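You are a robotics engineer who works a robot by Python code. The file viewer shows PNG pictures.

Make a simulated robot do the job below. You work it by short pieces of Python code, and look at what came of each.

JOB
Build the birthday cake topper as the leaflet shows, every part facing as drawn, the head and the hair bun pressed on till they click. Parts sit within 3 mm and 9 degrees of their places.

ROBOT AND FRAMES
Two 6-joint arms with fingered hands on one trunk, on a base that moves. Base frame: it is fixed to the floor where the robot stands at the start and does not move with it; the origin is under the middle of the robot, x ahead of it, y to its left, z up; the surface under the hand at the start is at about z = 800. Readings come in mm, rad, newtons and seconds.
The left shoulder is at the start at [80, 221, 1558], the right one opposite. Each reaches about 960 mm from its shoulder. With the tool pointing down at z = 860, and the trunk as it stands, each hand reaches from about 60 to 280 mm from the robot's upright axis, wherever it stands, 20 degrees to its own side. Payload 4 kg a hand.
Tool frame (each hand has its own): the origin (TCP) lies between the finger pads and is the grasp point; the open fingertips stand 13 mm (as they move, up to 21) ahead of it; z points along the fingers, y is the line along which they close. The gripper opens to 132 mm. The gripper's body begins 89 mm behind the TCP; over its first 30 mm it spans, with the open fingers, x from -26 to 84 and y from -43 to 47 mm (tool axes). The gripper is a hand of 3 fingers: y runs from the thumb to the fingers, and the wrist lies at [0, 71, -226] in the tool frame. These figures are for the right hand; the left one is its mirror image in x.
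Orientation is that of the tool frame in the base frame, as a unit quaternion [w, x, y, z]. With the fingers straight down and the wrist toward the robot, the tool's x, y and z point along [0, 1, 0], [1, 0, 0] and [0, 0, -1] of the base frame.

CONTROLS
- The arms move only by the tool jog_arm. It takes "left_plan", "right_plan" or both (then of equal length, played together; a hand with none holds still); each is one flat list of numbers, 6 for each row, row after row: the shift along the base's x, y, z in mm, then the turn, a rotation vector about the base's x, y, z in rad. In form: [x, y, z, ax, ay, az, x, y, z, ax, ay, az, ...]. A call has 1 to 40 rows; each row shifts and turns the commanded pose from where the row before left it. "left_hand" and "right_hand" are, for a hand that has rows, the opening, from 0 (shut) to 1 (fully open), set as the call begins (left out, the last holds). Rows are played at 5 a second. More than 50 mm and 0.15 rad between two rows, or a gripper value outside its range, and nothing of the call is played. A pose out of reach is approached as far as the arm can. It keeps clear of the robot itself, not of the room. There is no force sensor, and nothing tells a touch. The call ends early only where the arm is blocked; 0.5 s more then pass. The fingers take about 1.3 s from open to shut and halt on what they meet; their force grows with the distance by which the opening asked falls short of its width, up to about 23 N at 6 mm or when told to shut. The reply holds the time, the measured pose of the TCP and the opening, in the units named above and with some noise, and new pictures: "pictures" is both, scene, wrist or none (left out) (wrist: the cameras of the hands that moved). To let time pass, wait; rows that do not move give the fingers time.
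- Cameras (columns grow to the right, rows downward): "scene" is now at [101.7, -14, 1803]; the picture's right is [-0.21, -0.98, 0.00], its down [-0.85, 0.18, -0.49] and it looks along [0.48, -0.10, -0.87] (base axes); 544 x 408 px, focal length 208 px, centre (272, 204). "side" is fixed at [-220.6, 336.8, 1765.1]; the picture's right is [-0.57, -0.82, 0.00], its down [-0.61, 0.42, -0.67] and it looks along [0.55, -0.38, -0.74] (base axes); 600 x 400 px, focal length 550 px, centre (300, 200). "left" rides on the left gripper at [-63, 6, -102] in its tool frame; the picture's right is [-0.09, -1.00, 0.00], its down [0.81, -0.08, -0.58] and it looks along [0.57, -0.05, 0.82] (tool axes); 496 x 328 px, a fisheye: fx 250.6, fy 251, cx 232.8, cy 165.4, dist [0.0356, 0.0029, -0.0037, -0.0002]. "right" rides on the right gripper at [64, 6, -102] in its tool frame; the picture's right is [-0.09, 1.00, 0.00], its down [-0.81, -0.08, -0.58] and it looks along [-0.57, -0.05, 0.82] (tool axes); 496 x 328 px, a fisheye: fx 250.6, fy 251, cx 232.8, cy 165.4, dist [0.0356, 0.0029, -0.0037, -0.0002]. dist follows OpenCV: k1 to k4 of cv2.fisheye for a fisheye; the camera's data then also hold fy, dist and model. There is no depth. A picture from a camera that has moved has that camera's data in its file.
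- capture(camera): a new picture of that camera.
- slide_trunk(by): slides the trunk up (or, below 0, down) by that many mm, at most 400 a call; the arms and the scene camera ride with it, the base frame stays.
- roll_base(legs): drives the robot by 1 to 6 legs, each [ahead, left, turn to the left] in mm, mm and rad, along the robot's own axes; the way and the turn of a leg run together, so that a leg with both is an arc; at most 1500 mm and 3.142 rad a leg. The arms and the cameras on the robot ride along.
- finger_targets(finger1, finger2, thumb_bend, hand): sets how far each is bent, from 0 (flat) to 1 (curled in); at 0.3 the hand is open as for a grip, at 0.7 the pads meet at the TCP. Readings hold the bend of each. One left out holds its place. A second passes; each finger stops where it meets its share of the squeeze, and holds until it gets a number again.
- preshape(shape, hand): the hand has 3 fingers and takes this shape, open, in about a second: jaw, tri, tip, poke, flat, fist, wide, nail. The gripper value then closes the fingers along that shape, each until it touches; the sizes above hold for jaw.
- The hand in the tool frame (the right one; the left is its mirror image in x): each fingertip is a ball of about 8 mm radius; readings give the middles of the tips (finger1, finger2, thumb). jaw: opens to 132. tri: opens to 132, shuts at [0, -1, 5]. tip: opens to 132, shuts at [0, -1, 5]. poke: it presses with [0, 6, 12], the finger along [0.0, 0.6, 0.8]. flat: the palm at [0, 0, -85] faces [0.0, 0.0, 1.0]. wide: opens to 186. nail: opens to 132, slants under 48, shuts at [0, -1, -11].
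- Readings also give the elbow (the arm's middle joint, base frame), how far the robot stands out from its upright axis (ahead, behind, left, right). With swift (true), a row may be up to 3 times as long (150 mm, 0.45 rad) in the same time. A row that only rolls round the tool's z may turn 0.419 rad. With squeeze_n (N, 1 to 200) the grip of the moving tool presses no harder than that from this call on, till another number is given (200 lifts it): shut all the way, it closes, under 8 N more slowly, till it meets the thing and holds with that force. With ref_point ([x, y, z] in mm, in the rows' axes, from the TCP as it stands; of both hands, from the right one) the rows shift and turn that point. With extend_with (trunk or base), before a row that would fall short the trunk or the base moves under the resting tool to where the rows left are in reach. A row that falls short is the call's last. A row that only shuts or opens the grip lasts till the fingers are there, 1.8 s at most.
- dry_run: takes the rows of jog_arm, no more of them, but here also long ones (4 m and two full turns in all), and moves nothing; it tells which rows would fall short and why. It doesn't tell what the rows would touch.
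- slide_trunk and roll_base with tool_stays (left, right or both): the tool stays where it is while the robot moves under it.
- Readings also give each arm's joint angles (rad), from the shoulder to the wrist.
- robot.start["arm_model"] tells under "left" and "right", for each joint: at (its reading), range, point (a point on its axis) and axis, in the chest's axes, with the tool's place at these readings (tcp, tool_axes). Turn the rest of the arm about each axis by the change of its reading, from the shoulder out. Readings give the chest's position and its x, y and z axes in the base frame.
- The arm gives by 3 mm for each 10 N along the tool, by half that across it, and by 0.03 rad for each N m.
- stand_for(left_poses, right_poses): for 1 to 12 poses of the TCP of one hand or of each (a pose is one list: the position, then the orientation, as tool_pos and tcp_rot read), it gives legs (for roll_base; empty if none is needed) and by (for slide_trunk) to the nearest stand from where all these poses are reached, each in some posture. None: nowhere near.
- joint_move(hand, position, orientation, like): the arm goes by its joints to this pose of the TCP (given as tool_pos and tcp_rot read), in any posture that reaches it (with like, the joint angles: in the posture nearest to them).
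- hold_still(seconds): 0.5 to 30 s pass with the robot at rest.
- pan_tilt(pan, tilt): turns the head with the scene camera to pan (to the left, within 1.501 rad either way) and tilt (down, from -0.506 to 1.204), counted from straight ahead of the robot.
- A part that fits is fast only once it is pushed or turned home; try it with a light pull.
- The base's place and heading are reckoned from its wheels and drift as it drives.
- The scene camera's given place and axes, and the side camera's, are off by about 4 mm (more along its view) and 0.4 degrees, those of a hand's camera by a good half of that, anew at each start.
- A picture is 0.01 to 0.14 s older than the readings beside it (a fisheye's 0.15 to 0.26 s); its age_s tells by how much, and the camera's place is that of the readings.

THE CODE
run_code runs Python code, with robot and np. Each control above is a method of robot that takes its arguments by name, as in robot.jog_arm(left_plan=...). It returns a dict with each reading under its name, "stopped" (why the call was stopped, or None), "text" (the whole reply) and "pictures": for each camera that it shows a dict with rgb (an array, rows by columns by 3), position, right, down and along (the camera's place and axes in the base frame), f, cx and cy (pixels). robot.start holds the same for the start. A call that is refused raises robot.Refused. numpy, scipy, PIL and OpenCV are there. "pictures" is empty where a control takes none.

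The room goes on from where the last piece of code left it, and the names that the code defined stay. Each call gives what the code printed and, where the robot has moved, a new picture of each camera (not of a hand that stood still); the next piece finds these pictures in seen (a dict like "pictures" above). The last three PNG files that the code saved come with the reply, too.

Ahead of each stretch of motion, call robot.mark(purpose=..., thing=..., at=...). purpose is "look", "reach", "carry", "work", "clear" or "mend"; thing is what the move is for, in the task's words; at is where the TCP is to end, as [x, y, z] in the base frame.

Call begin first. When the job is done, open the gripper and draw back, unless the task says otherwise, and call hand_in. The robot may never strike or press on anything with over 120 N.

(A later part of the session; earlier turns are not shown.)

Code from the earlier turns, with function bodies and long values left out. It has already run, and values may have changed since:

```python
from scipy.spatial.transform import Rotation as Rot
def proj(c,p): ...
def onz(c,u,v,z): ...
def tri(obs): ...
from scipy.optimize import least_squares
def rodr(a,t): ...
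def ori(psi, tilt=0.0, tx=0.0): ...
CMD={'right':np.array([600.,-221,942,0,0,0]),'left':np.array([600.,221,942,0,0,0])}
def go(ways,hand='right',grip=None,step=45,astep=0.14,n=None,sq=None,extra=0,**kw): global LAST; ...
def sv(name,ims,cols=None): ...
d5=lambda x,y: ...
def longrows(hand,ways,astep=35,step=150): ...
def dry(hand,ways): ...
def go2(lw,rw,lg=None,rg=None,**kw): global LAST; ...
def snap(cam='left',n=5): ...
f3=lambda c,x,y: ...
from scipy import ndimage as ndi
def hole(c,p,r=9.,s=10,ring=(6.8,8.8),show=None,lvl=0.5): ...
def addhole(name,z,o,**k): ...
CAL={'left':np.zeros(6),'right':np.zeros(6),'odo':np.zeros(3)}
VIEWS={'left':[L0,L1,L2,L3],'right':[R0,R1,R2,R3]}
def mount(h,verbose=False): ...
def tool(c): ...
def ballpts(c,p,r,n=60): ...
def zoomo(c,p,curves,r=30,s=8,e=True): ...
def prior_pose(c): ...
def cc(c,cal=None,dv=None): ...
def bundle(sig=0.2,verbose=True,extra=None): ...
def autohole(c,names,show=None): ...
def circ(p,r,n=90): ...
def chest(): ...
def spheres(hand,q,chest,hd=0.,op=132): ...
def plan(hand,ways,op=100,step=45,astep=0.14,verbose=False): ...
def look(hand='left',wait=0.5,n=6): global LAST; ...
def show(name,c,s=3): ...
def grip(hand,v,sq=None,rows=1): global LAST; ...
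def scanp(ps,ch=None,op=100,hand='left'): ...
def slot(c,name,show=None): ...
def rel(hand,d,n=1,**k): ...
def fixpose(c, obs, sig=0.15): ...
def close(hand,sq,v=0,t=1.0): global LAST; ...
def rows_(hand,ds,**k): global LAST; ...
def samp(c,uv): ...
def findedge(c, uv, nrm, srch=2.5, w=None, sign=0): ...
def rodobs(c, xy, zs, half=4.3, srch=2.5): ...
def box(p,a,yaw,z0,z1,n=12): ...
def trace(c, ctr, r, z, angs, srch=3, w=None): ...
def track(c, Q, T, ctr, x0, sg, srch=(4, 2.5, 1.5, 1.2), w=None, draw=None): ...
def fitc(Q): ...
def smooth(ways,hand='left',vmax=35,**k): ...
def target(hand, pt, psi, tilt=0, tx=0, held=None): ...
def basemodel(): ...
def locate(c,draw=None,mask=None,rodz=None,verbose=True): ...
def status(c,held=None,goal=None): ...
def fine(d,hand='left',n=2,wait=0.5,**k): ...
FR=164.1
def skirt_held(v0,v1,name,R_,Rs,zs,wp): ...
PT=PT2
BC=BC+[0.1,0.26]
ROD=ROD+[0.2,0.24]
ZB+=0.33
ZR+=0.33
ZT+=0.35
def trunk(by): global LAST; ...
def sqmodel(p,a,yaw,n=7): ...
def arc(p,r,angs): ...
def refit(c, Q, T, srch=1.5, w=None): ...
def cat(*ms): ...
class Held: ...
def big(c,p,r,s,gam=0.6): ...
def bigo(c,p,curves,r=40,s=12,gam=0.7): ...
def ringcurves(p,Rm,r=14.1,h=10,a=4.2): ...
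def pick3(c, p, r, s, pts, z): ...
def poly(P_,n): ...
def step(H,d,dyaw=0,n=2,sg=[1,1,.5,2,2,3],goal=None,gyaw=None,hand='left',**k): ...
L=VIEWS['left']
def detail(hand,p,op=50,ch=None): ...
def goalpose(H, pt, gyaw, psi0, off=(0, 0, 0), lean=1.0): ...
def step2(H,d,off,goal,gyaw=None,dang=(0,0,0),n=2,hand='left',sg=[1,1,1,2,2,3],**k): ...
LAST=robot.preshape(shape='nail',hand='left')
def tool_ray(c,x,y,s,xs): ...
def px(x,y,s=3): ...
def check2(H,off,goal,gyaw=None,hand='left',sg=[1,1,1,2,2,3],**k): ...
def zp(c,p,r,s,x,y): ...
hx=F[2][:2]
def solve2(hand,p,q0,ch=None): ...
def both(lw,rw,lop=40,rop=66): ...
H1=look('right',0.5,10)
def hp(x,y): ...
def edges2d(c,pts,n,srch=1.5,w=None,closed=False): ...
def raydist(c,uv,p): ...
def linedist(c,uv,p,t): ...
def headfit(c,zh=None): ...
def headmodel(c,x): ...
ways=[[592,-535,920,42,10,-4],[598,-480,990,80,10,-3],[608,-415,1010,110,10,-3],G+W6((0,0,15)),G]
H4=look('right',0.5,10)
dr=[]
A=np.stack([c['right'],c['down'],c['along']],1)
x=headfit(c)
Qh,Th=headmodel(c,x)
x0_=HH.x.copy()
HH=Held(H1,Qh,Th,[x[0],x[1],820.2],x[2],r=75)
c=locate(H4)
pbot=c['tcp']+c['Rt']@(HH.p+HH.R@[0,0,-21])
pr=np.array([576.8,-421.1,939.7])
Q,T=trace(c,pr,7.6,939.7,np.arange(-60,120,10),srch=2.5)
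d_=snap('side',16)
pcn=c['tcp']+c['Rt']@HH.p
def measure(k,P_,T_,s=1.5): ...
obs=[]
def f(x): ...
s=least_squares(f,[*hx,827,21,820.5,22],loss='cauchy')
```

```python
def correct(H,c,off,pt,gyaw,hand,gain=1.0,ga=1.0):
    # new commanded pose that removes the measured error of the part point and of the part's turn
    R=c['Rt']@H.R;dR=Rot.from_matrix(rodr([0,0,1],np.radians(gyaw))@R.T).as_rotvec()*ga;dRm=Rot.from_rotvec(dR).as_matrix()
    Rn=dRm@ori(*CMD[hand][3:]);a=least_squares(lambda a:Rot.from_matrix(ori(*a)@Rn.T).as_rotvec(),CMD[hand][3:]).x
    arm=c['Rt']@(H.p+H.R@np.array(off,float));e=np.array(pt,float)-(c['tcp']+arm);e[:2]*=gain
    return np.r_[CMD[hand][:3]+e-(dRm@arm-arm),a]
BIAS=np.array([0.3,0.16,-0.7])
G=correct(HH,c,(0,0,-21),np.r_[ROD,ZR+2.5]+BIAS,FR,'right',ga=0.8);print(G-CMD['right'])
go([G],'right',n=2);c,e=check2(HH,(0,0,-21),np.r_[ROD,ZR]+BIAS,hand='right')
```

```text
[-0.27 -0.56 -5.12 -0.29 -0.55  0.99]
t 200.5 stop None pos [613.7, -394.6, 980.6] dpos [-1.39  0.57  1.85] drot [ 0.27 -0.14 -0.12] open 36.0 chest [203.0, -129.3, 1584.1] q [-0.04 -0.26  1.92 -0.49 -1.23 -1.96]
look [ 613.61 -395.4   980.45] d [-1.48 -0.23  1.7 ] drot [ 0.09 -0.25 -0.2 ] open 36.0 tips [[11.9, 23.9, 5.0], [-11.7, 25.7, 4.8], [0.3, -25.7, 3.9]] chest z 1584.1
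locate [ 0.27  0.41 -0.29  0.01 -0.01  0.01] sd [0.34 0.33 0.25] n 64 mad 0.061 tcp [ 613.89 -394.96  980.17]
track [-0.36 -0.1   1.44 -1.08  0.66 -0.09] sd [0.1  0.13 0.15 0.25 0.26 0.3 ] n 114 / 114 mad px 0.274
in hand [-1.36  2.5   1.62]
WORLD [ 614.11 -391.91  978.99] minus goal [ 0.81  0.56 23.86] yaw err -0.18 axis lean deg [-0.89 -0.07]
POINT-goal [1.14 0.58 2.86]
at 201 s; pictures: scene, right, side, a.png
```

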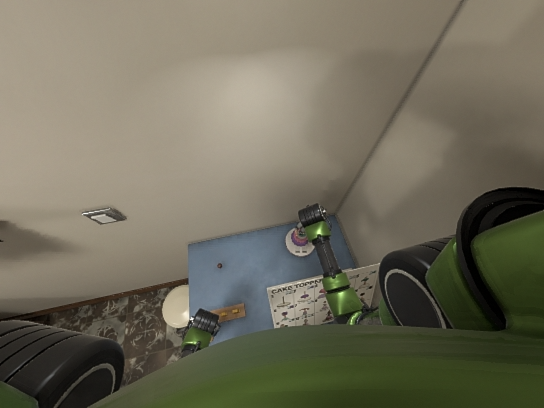

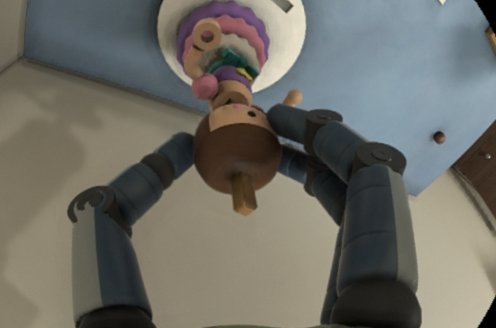

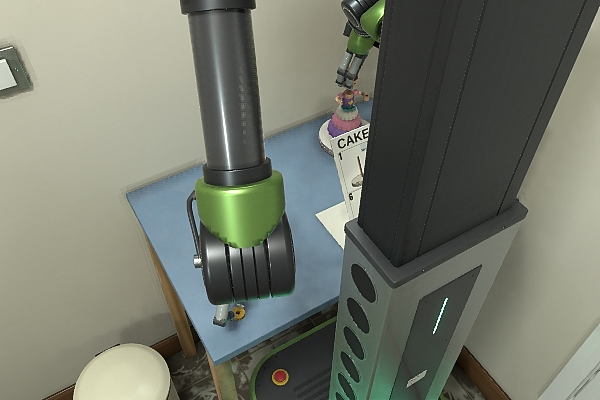

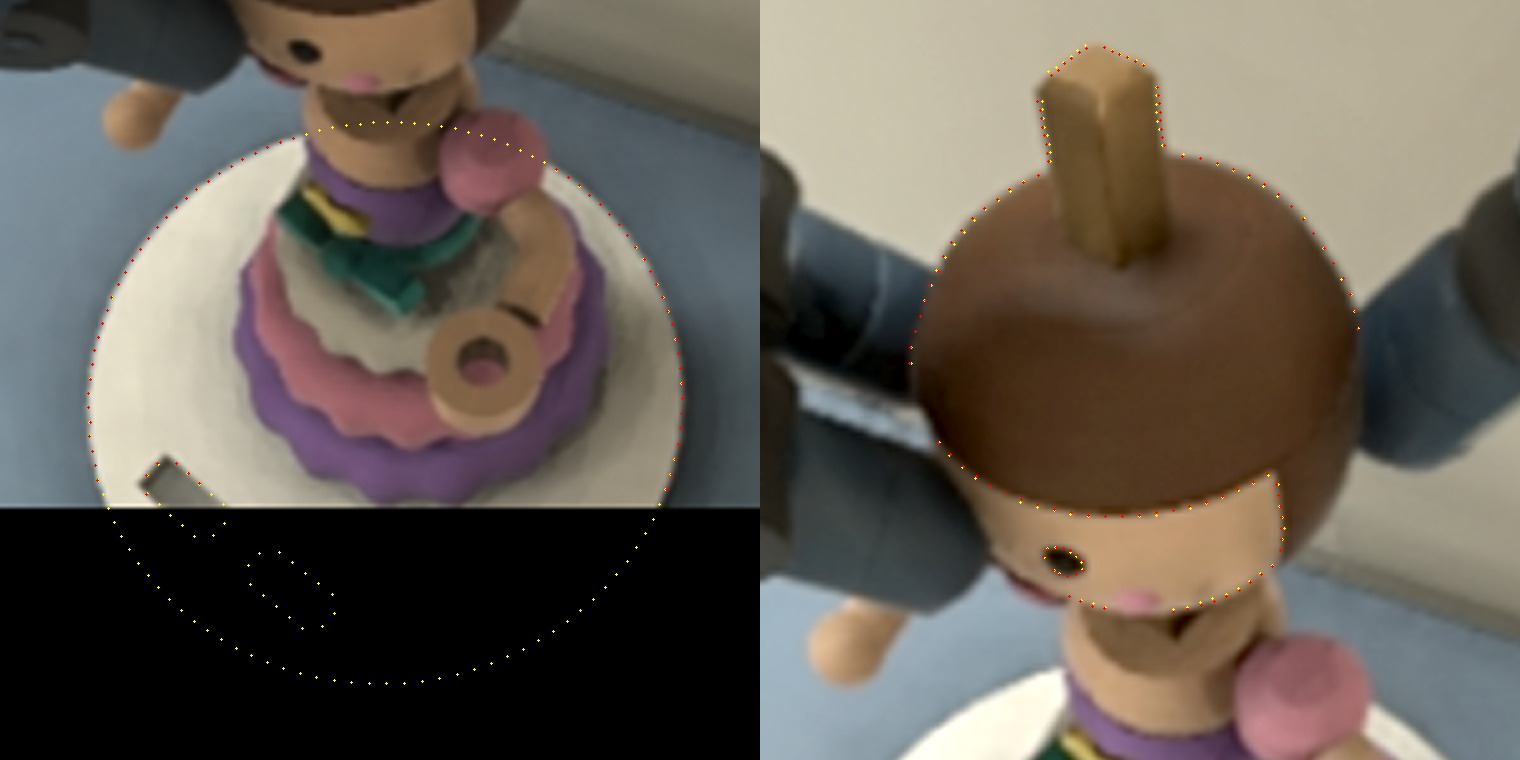

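```python
rows_('right',[(-1.0,-0.5,-0.8),(0,0,-1.2),(0,0,-1.5),(0,0,-1.5),(0,0,-1.5),(0,0,-1.5)])
c,e=check2(HH,(0,0,-21),np.r_[ROD,ZR]+BIAS,hand='right')
```

```text
t 202.8 stop None pos [613.3, -394.5, 972.8] dpos [-0.79  1.17  2.05] drot [ 0.17 -0.16 -0.24] open 36.0 chest [202.4, -129.2, 1584.2] q [-0.04 -0.26  1.91 -0.5  -1.21 -1.95]
look [ 612.48 -395.03  973.15] d [-1.61  0.64  2.41] drot [ 0.2  -0.21 -0.22] open 36.0 tips [[12.5, 24.0, 4.4], [-11.7, 25.7, 4.8], [0.3, -25.7, 3.9]] chest z 1584.2
locate [ 0.33 -0.45 -0.15 -0.01 -0.01  0.01] sd [0.33 0.33 0.23] n 67 mad 0.055 tcp [ 612.82 -395.49  973.01]
track [-0.28 -0.18  1.72 -0.03  0.91  0.37] sd [0.1  0.14 0.14 0.28 0.27 0.26] n 113 / 114 mad px 0.304
in hand [-1.51  2.54  1.37]
WORLD [ 613.13 -392.38  972.11] minus goal [-0.17  0.09 16.98] yaw err 0.27 axis lean deg [0.22 0.06]
POINT-goal [-0.25  0.07 -4.02]
at 203 s; pictures: scene, right, side, a.png
```

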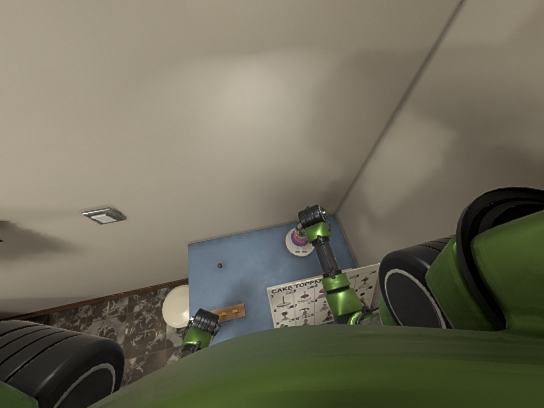

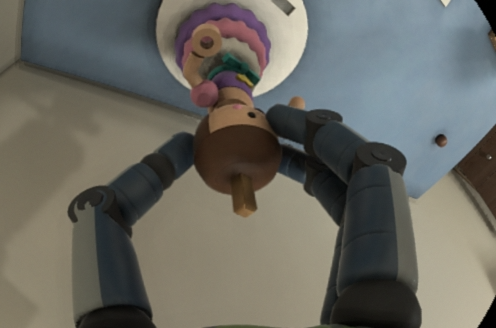

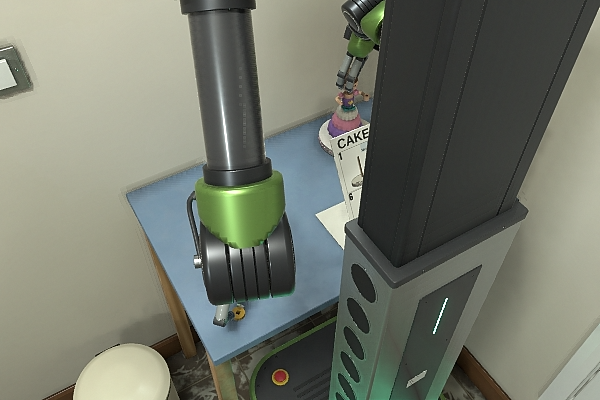

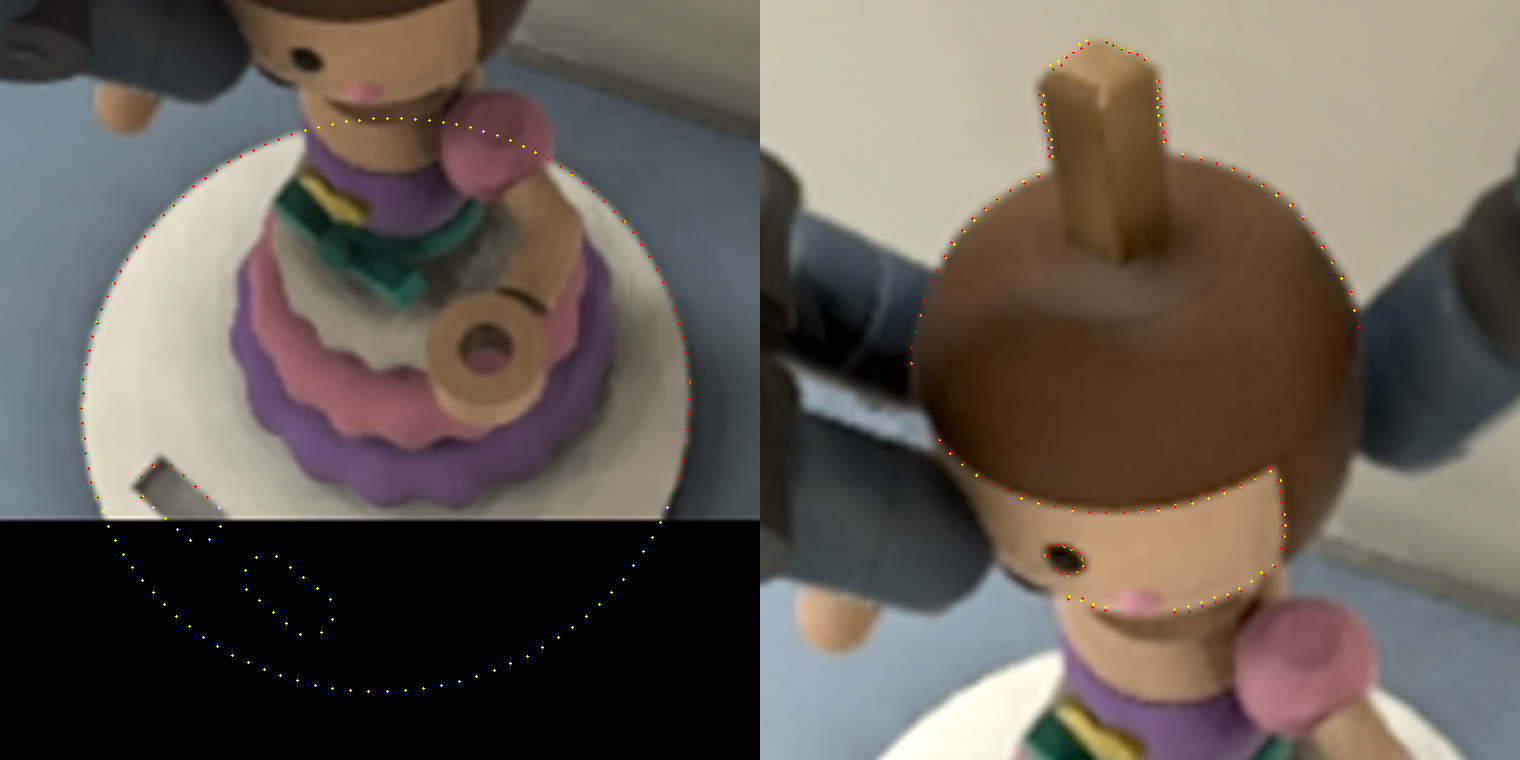

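```python
robot.mark(purpose='work',thing='head',at=[613,-395,960])
rows_('right',[(0,0,-3),(0,0,-3),(0,0,-3),(0,0,-2),(0,0,-1.5)])
c,e=check2(HH,(0,0,-21),np.r_[ROD,939.6]+BIAS,hand='right');print(LAST['text'][:300])
```

```text
t 204.7 stop None pos [612.4, -394.4, 961.8] dpos [-1.69  1.27  3.55] drot [ 0.27 -0.14 -0.12] open 36.0 chest [201.9, -129.6, 1583.7] q [-0.04 -0.26  1.87 -0.5  -1.18 -1.93]
look [ 612.23 -395.26  962.19] d [-1.87  0.41  3.94] drot [ 0.24 -0.16 -0.16] open 36.0 tips [[12.5, 24.0, 4.4], [-11.7, 25.7, 4.8], [0.3, -25.7, 3.9]] chest z 1583.7
locate [ 0.35 -0.29  0.26 -0.   -0.02  0.  ] sd [0.32 0.31 0.22] n 69 mad 0.066 tcp [ 612.6  -395.55  962.47]
track [-0.42 -0.13  2.05 -0.01  0.71  0.32] sd [0.11 0.14 0.15 0.32 0.26 0.29] n 112 / 114 mad px 0.316
in hand [-1.46  2.47  1.02]
WORLD [ 612.85 -392.56  961.9 ] minus goal [-0.45 -0.09 23.  ] yaw err 0.28 axis lean deg [ 0.27 -0.2 ]
POINT-goal [-0.54 -0.02  2.  ]
clock: 205.2
left_tool_pos: [308.1, 113.6, 834.2]
left_tcp_rot: [0.002, 0.947, 0.32, 0.001]
left_opening: 40.0
left_shape: nail
left_bend: [0.61, 0.62, 0.48]
left_fingertips: [[-12.1, 29.1, -10.2], [11.9, 27.7, -10.5], [0.3, -29.3, -12.1]]
left_joint angles: [-0.379, -0.696, 0.0, 1.709, -0.295, -1.6
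at 205 s; pictures: scene, right, side, a.png
```

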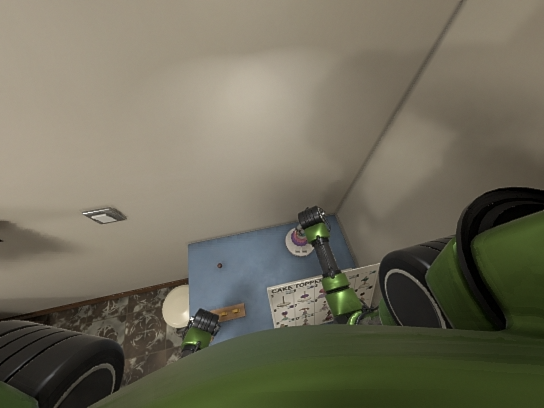

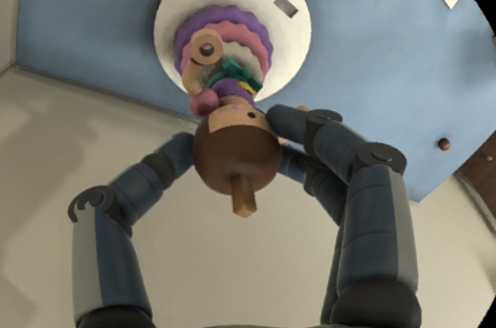

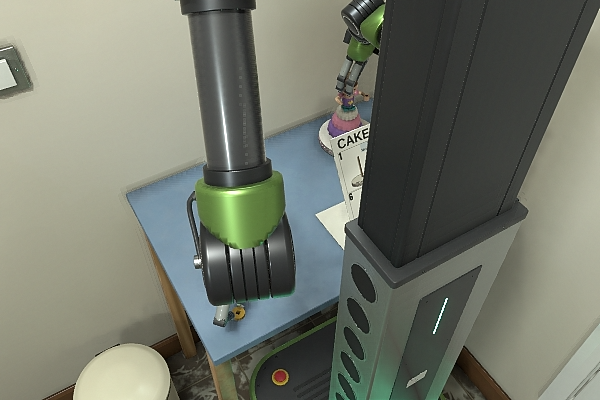

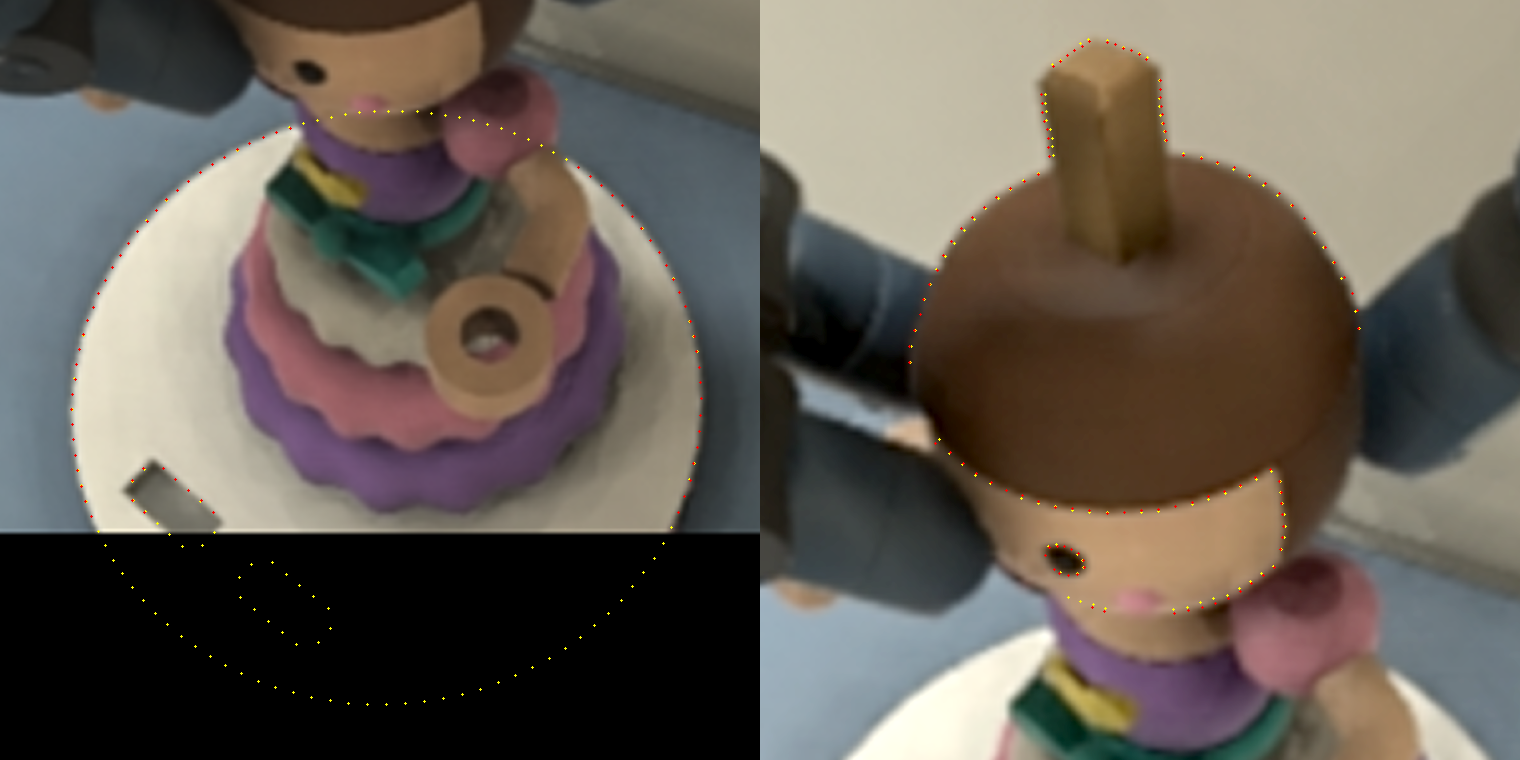

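```python
rows_('right',[(0,0,-2),(0,0,-2),(0,0,-1)])
c,e=check2(HH,(0,0,-21),np.r_[ROD,939.6],hand='right');HP1=VIEWS['right'][-1]
```

```text
t 206.0 stop None pos [612.2, -395.8, 962.5] dpos [-1.89 -0.13  9.25] drot [ 0.1  -0.42 -0.15] open 36.2 chest [201.1, -128.6, 1583.5] q [-0.04 -0.26  1.87 -0.5  -1.18 -1.93]
look [ 612.48 -395.7   962.04] d [-1.62 -0.03  8.8 ] drot [ 0.18 -0.36 -0.15] open 36.2 tips [[12.5, 24.0, 4.4], [-11.7, 25.7, 4.8], [-0.8, -25.1, 3.2]] chest z 1583.4
locate [ 0.24  0.18 -0.18  0.01 -0.01  0.01] sd [0.31 0.31 0.21] n 69 mad 0.078 tcp [ 612.73 -395.5   961.88]
track [-0.36  0.09  2.61 -0.02  0.77  0.38] sd [0.11 0.15 0.15 0.29 0.28 0.28] n 113 / 114 mad px 0.289
in hand [-1.4   2.65  0.45]
WORLD [ 612.76 -392.46  961.87] minus goal [-0.24  0.17 22.27] yaw err 0.35 axis lean deg [ 0.07 -0.08]
POINT-goal [-0.27  0.2   1.27]
at 206 s; pictures: scene, side, a.png
```

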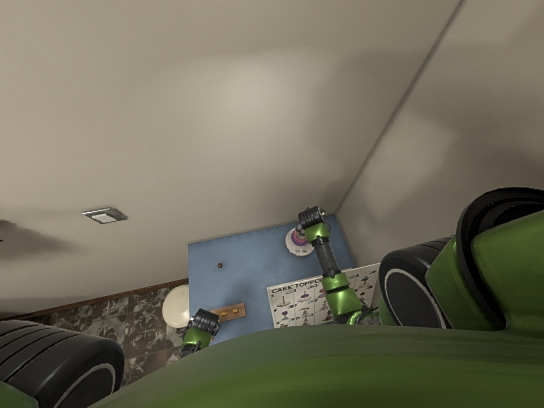

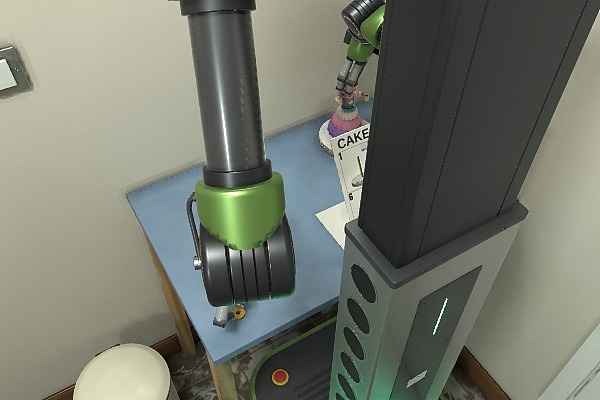

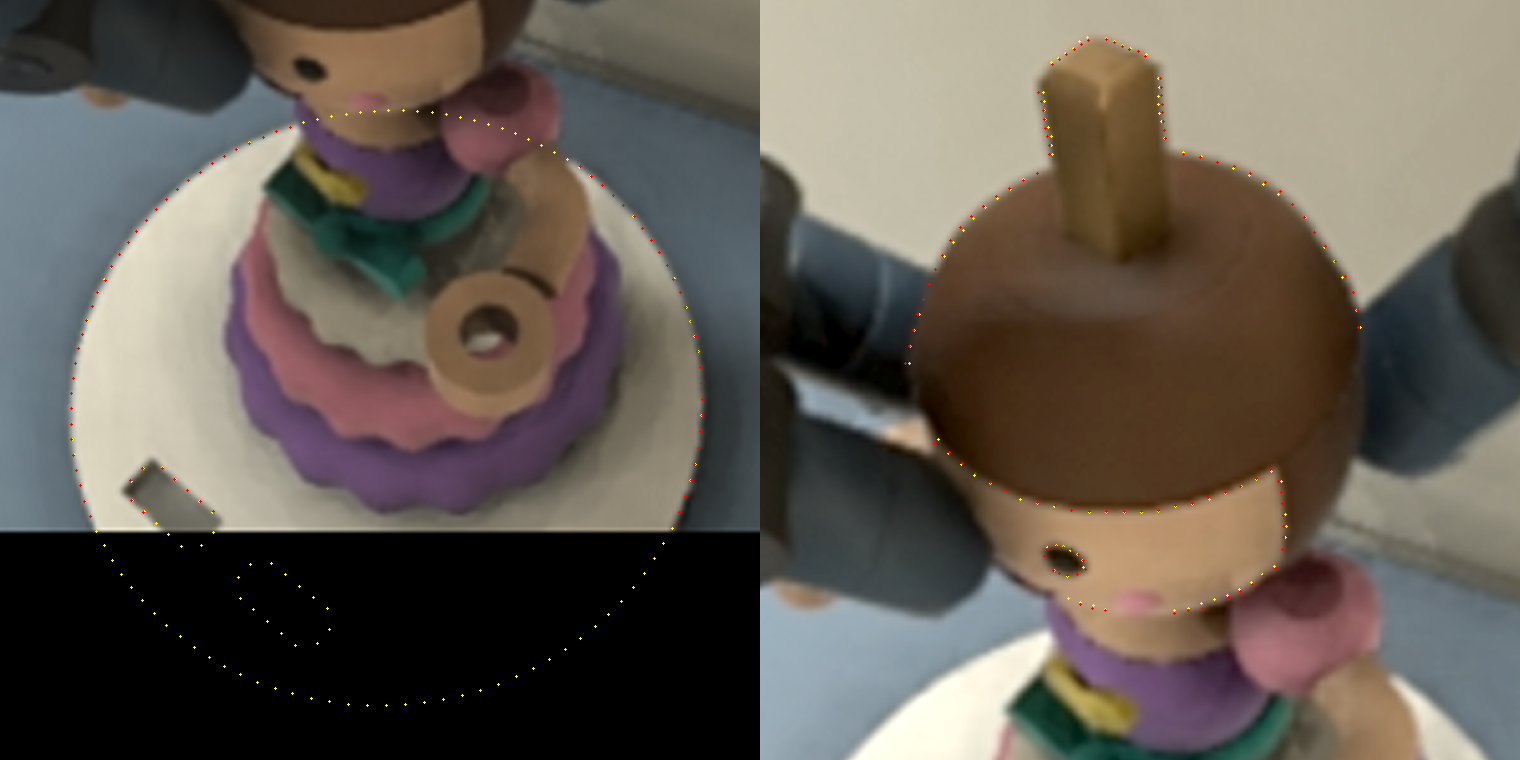

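```python
rows_('right',[(0,0,-1.5),(0,0,-1.5),(0,0,0),(0,0,0)])
v=look('right',0,8);c=locate(v);HH.see(v,None,sg=[1,1,1,2,2,3]);HH.world(c,np.r_[ROD,960.6])
rows_('right',[(0,0,4),(0,0,4),(0,0,3),(0,0,1.5),(0,0,1.0)])
c,e=check2(HH,(0,0,-21),np.r_[ROD,939.6],hand='right');HP2=VIEWS['right'][-1]
```

```text
t 207.4 stop None pos [611.5, -395.8, 961.9] dpos [-2.59 -0.13 11.65] drot [ 0.13 -0.54 -0.13] open 36.3 chest [200.9, -128.8, 1583.5] q [-0.04 -0.26  1.87 -0.5  -1.18 -1.93]
look [ 612.12 -395.62  961.49] d [-1.97  0.05 11.24] drot [ 0.13 -0.46 -0.2 ] open 36.3 tips [[12.5, 24.0, 4.4], [-11.7, 25.7, 4.8], [-0.8, -25.1, 3.2]] chest z 1583.5
locate [ 0.7   0.   -0.14  0.   -0.02  0.  ] sd [0.33 0.3  0.21] n 69 mad 0.062 tcp [ 612.85 -395.61  961.38]
track [-0.23  0.16  3.09 -0.4   0.69  0.32] sd [0.1  0.13 0.14 0.28 0.24 0.27] n 112 / 114 mad px 0.235
in hand [-1.49  2.83 -0.02]
WORLD [ 612.83 -392.45  961.84] minus goal [-0.17  0.18  1.24] yaw err 0.24 axis lean deg [-0.42 -0.1 ]
t 209.0 stop None pos [612.5, -395.7, 964.7] dpos [-1.59 -0.03  0.95] drot [ 0.22  0.08 -0.22] open 36.1 chest [203.5, -129.7, 1583.3] q [-0.04 -0.26  1.88 -0.5  -1.19 -1.94]
look [ 612.22 -395.46  964.04] d [-1.87  0.22  0.3 ] drot [ 0.24  0.07 -0.24] open 35.9 tips [[10.9, 23.9, 5.8], [-12.1, 27.2, 4.2], [-0.8, -25.1, 3.2]] chest z 1583.3
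locate [ 0.43 -0.46 -1.19 -0.02 -0.01  0.  ] sd [0.32 0.32 0.23] n 70 mad 0.069 tcp [ 612.67 -395.94  962.85]
track [ 0.24  0.38  1.74 -0.95  1.22  0.2 ] sd [0.11 0.14 0.17 0.3  0.29 0.3 ] n 113 / 114 mad px 0.322
in hand [-1.3   3.28  1.34]
WORLD [ 612.44 -392.27  961.99] minus goal [-0.56  0.36 22.39] yaw err 0.07 axis lean deg [-0.41  0.37]
POINT-goal [-0.41  0.22  1.39]
at 210 s; pictures: scene, side, a.png
```

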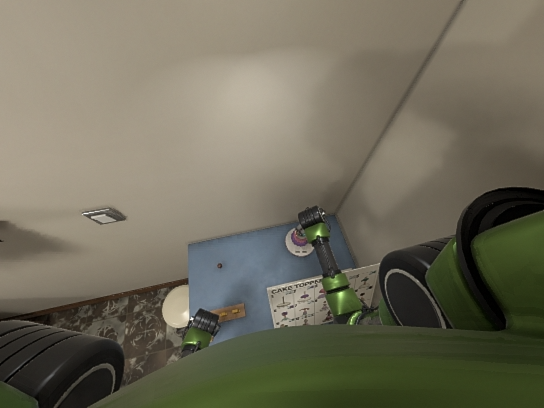

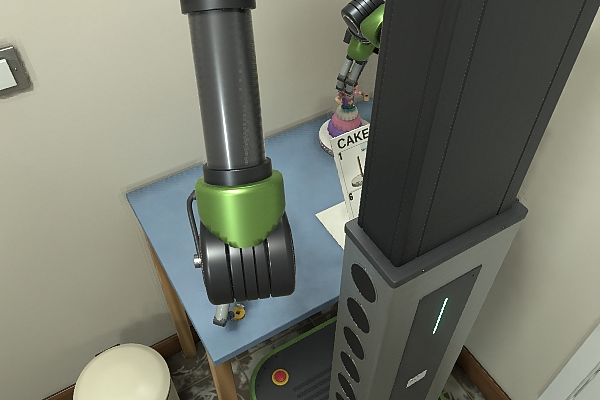

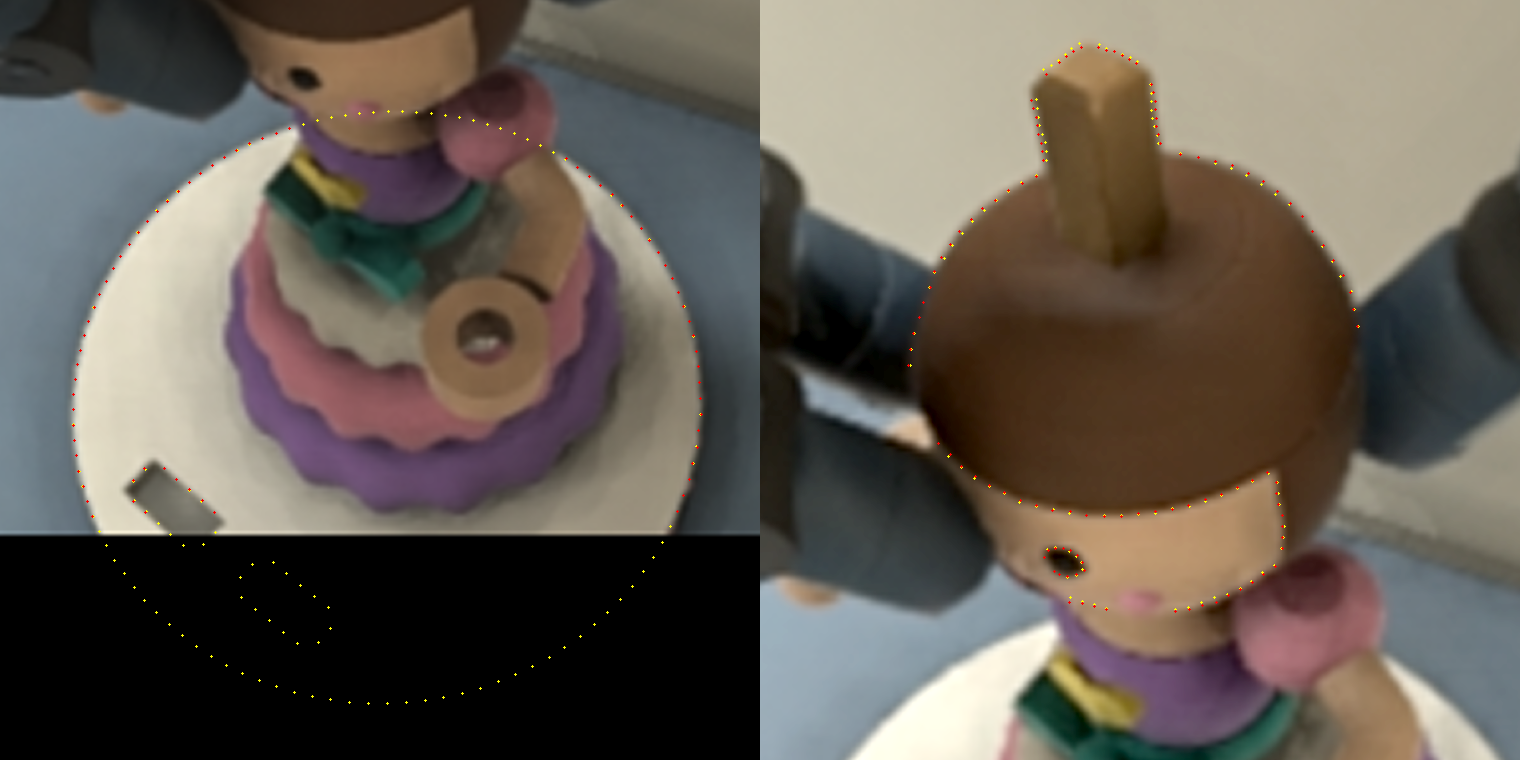

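```python
def blob(k,p,r=7):
    u,v=proj(k,p);im=k['rgb'].astype(float);x0,y0=int(round(u)),int(round(v));w=im[y0-r:y0+r+1,x0-r:x0+r+1];g=np.clip((w[...,0]-w[...,2])/(w.sum(2)+1)+0.04,0,None)
    cy,cx=ndi.center_of_mass(g);return np.array([x0-r+cx,y0-r+cy])
def edge_off(k,P0,P1,n=30,s=4):
    P_=np.linspace(P0,P1,n);T_=np.tile((np.array(P1)-P0)/np.linalg.norm(np.array(P1)-P0),(n,1));uv=proj(k,P_);tg=proj(k,P_+T_)-uv;tg/=np.linalg.norm(tg,axis=1)[:,None];nn=np.stack([-tg[:,1],tg[:,0]],1)
    o,g=findedge(k,uv,nn,s,np.array([-1,0,1.]));Q=np.array([onz(k,*a,ZT) for a in uv+o[:,None]*nn]);return np.median(Q[:,0]-0.062*Q[:,1]),np.median(Q[:,1]+0.062*Q[:,0])
for v in VIEWS['right'][-7:]:
    k=cc(v);print(k['tcp'].round(2),v['dv'][:3].round(2),'bun',onz(k,*blob(k,PT['bun'],9),808.6).round(1),'back edge',np.round(edge_off(k,[734-.062*600,-600,ZT],[734-.062*470,-470,ZT])[0],2),np.round(edge_off(k,[734-.062*200,-200,ZT],[734-.062*100,-100,ZT])[0],2))
```

```text
[ 613.31 -395.04  984.91] [-0.14 -0.04 -0.1 ] bun [591.   29.8 808.6] back edge 731.39 737.33
[ 613.89 -394.96  980.17] [ 0.27  0.41 -0.29] bun [590.7  29.2 808.6] back edge 731.77 735.71
[ 612.82 -395.49  973.01] [ 0.33 -0.45 -0.15] bun [591.   30.2 808.6] back edge 731.38 732.93
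[ 612.6  -395.55  962.47] [ 0.35 -0.29  0.26] bun [590.4  30.2 808.6] back edge 731.56 733.69
[ 612.73 -395.5   961.88] [ 0.24  0.18 -0.18] bun [590.3  29.3 808.6] back edge 731.72 735.59
[ 612.85 -395.61  961.38] [ 0.7   0.   -0.14] bun [590.6  29.7 808.6] back edge 731.51 733.12
[ 612.67 -395.94  962.85] [ 0.43 -0.46 -1.19] bun [590.9  29.4 808.6] back edge 731.58 735.13
at 210 s; pictures: none, as the robot has not moved
```

```python
rows_('right',[(0,0,1),(0,0,1)])
c,e=check2(HH,(0,0,-21),np.r_[ROD,939.6],hand='right');HP3=VIEWS['right'][-1]
k=c;print(k['tcp'].round(2),'bun',onz(k,*blob(k,PT['bun'],9),808.6).round(1),'back edge',np.round(edge_off(k,[734-.062*600,-600,ZT],[734-.062*470,-470,ZT])[0],2))
```

```text
t 210.2 stop None pos [611.7, -395.4, 964.6] dpos [-2.39  0.27 -1.15] drot [ 0.22  0.08 -0.22] open 36.3 chest [204.2, -131.9, 1583.7] q [-0.04 -0.26  1.88 -0.5  -1.2  -1.94]
look [ 612.02 -395.23  964.83] d [-2.07  0.44 -0.91] drot [ 0.21  0.07 -0.24] open 36.3 tips [[10.9, 23.9, 5.8], [-12.1, 27.2, 4.2], [-0.8, -25.1, 3.2]] chest z 1583.7
locate [-0.56 -0.09 -1.46  0.    0.05 -0.01] sd [0.41 0.3  0.24] n 72 mad 0.076 tcp [ 611.4  -395.33  963.32]
track [ 0.31  0.2   1.47 -1.32  1.15  0.12] sd [0.11 0.14 0.14 0.28 0.27 0.28] n 112 / 114 mad px 0.268
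in hand [-1.44  3.23  1.64]
WORLD [ 611.35 -391.6   962.19] minus goal [-1.65  1.03 22.59] yaw err -0.02 axis lean deg [-0.72  0.32]
POINT-goal [-1.39  0.91  1.59]
[ 611.4  -395.33  963.32] bun [589.8  28.2 808.6] back edge 729.62
at 211 s; pictures: scene, side, a.png
```

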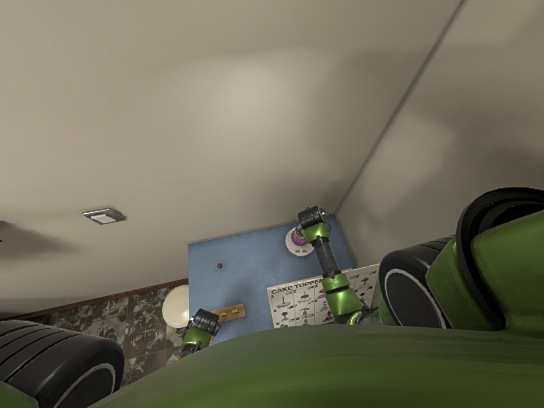

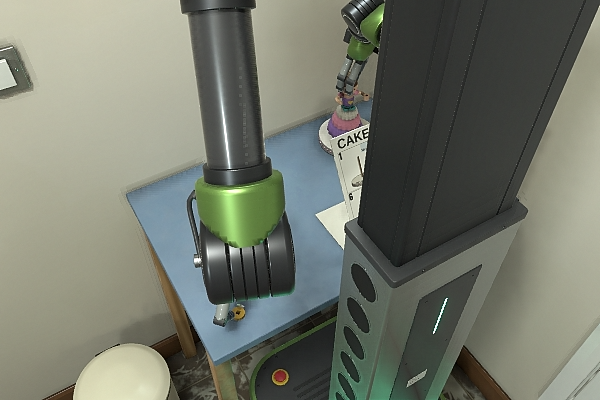

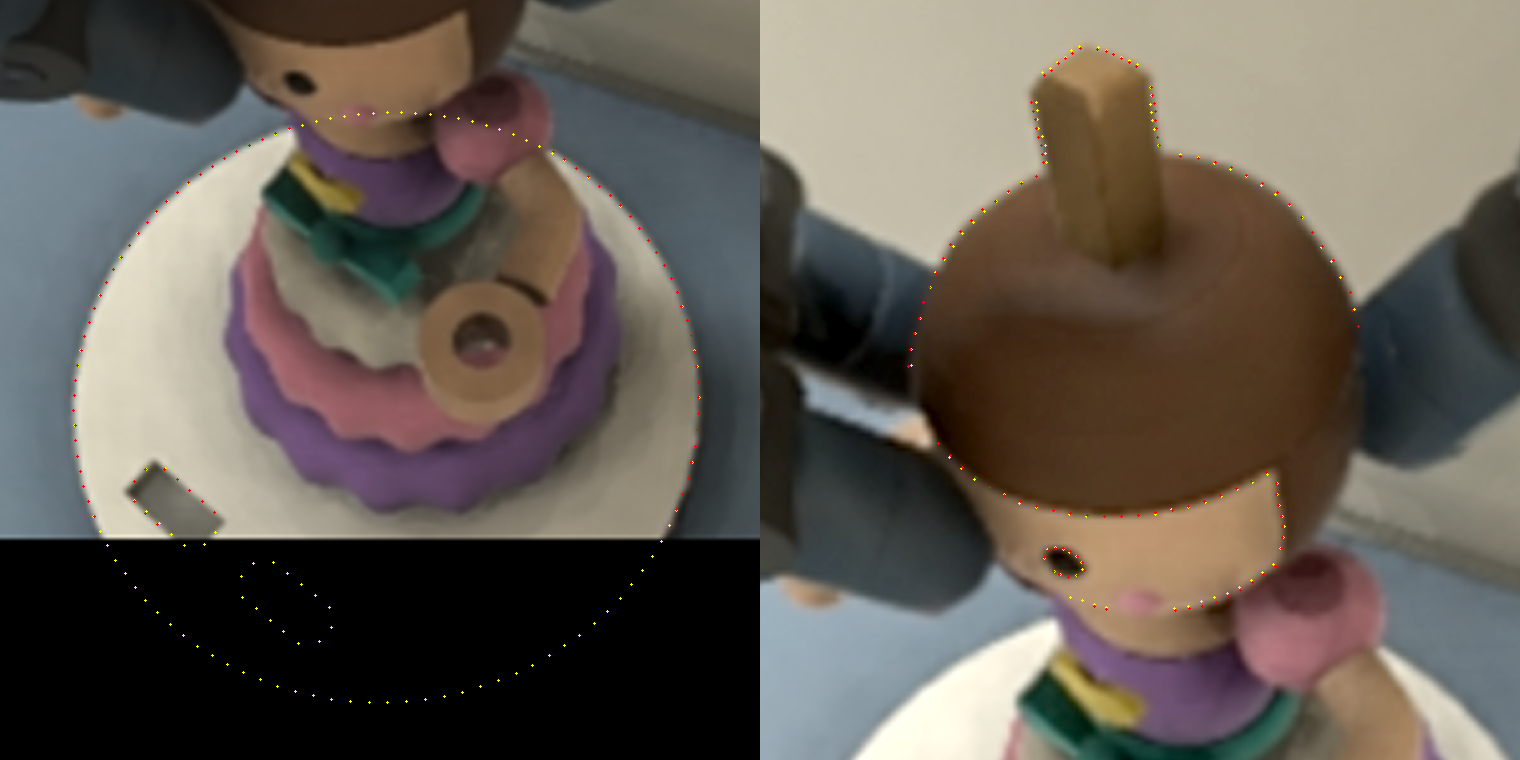

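```python
robot.mark(purpose='clear',thing='head',at=[613,-396,1025])
rows_('right',[(0.3,0,-2),(0.2,0,-2.5)])
grip('right',0.48,sq=20,rows=2)
c,e=check2(HH,(0,0,-21),np.r_[ROD,939.6],hand='right',sg=[3,3,3,3,3,3]);HP4=VIEWS['right'][-1]
k=c;print(k['tcp'].round(2),'bun',onz(k,*blob(k,PT['bun'],9),808.6).round(1),'back edge',np.round(edge_off(k,[734-.062*600,-600,ZT],[734-.062*470,-470,ZT])[0],2))
C0=look('left',0,10);c=cc(C0);o=[];uv,pk_,ar,yk=hole(c,PT['crown'],r=8,ring=(6,7.8),show=o);print(pk_,ar,yk)
c2=cc(L[2]);print(tri([(c,*uv),(c2,*hole(c2,PT['crown'],r=8,ring=(6,7.8))[0])]))
Q,T=trace(c,pk_,13.5,pk_[2],np.arange(0,270,8),srch=2.5);print(fitc(Q))
sv('b.png',[bigo(c,pk_,[(Q,(255,255,0)),(circ([*pk_[:2],ZT],12),(255,0,0))],r=40,s=10,gam=.8),big(c2,pk_,20,20,gam=.8)[::-1,::-1]])
```

```text
t 211.3 stop None pos [614.5, -395.6, 963.6] dpos [-0.09  0.07  2.35] drot [ 0.13 -0.06 -0.13] open 36.1 chest [203.8, -131.9, 1583.9] q [-0.04 -0.26  1.87 -0.5  -1.19 -1.93]
t 212.9 stop None pos [611.7, -395.4, 962.8] dpos [-2.89  0.27  1.55] drot [ 0.28 -0.13 -0.34] open 62.6 chest [203.7, -129.8, 1583.7] q [-0.04 -0.26  1.87 -0.5  -1.19 -1.93]
[[12.2, 39.0, 4.7], [-12.0, 39.2, 4.1], [0.3, -40.6, 3.6]] [0.51, 0.51, 0.51]
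look [ 612.35 -395.72  963.24] d [-2.25 -0.05  1.99] drot [ 0.25 -0.07 -0.28] open 62.6 tips [[12.2, 39.0, 4.7], [-12.0, 39.2, 4.1], [0.3, -40.6, 3.6]] chest z 1583.7
locate [-1.21  0.49 -0.65  0.01  0.03  0.01] sd [0.37 0.32 0.23] n 70 mad 0.066 tcp [ 611.08 -395.21  962.56]
track [-0.51 -1.37  2.03 -1.04  1.39  0.11] sd [0.1  0.12 0.14 0.27 0.23 0.28] n 113 / 114 mad px 0.258
in hand [-2.48  1.76  1.17]
WORLD [ 612.58 -392.37  961.96] minus goal [-0.42  0.26 22.36] yaw err -0.05 axis lean deg [-0.59  0.5 ]
POINT-goal [-0.21  0.08  1.36]
[ 611.08 -395.21  962.56] bun [589.6  30.8 808.6] back edge 729.79
look [309.31 115.2  832.49] d [-0.19  1.6   2.49] drot [-0.18 -0.13 -0.65] open 40.0 tips [[-12.1, 29.1, -10.2], [11.9, 27.7, -10.5], [0.3, -29.3, -12.1]] chest z 1583.7
[308.59 113.37 807.5 ] 50.769999999999996 35.53454225985649
(array([308.8 , 113.52, 807.05]), [[-0.0, 0.0], [-0.0, -0.0]])
(array([308.3, 113.3,  13.4]), np.float64(0.037965023102892737))
at 213 s; pictures: scene, right, side, a.png, b.png
```

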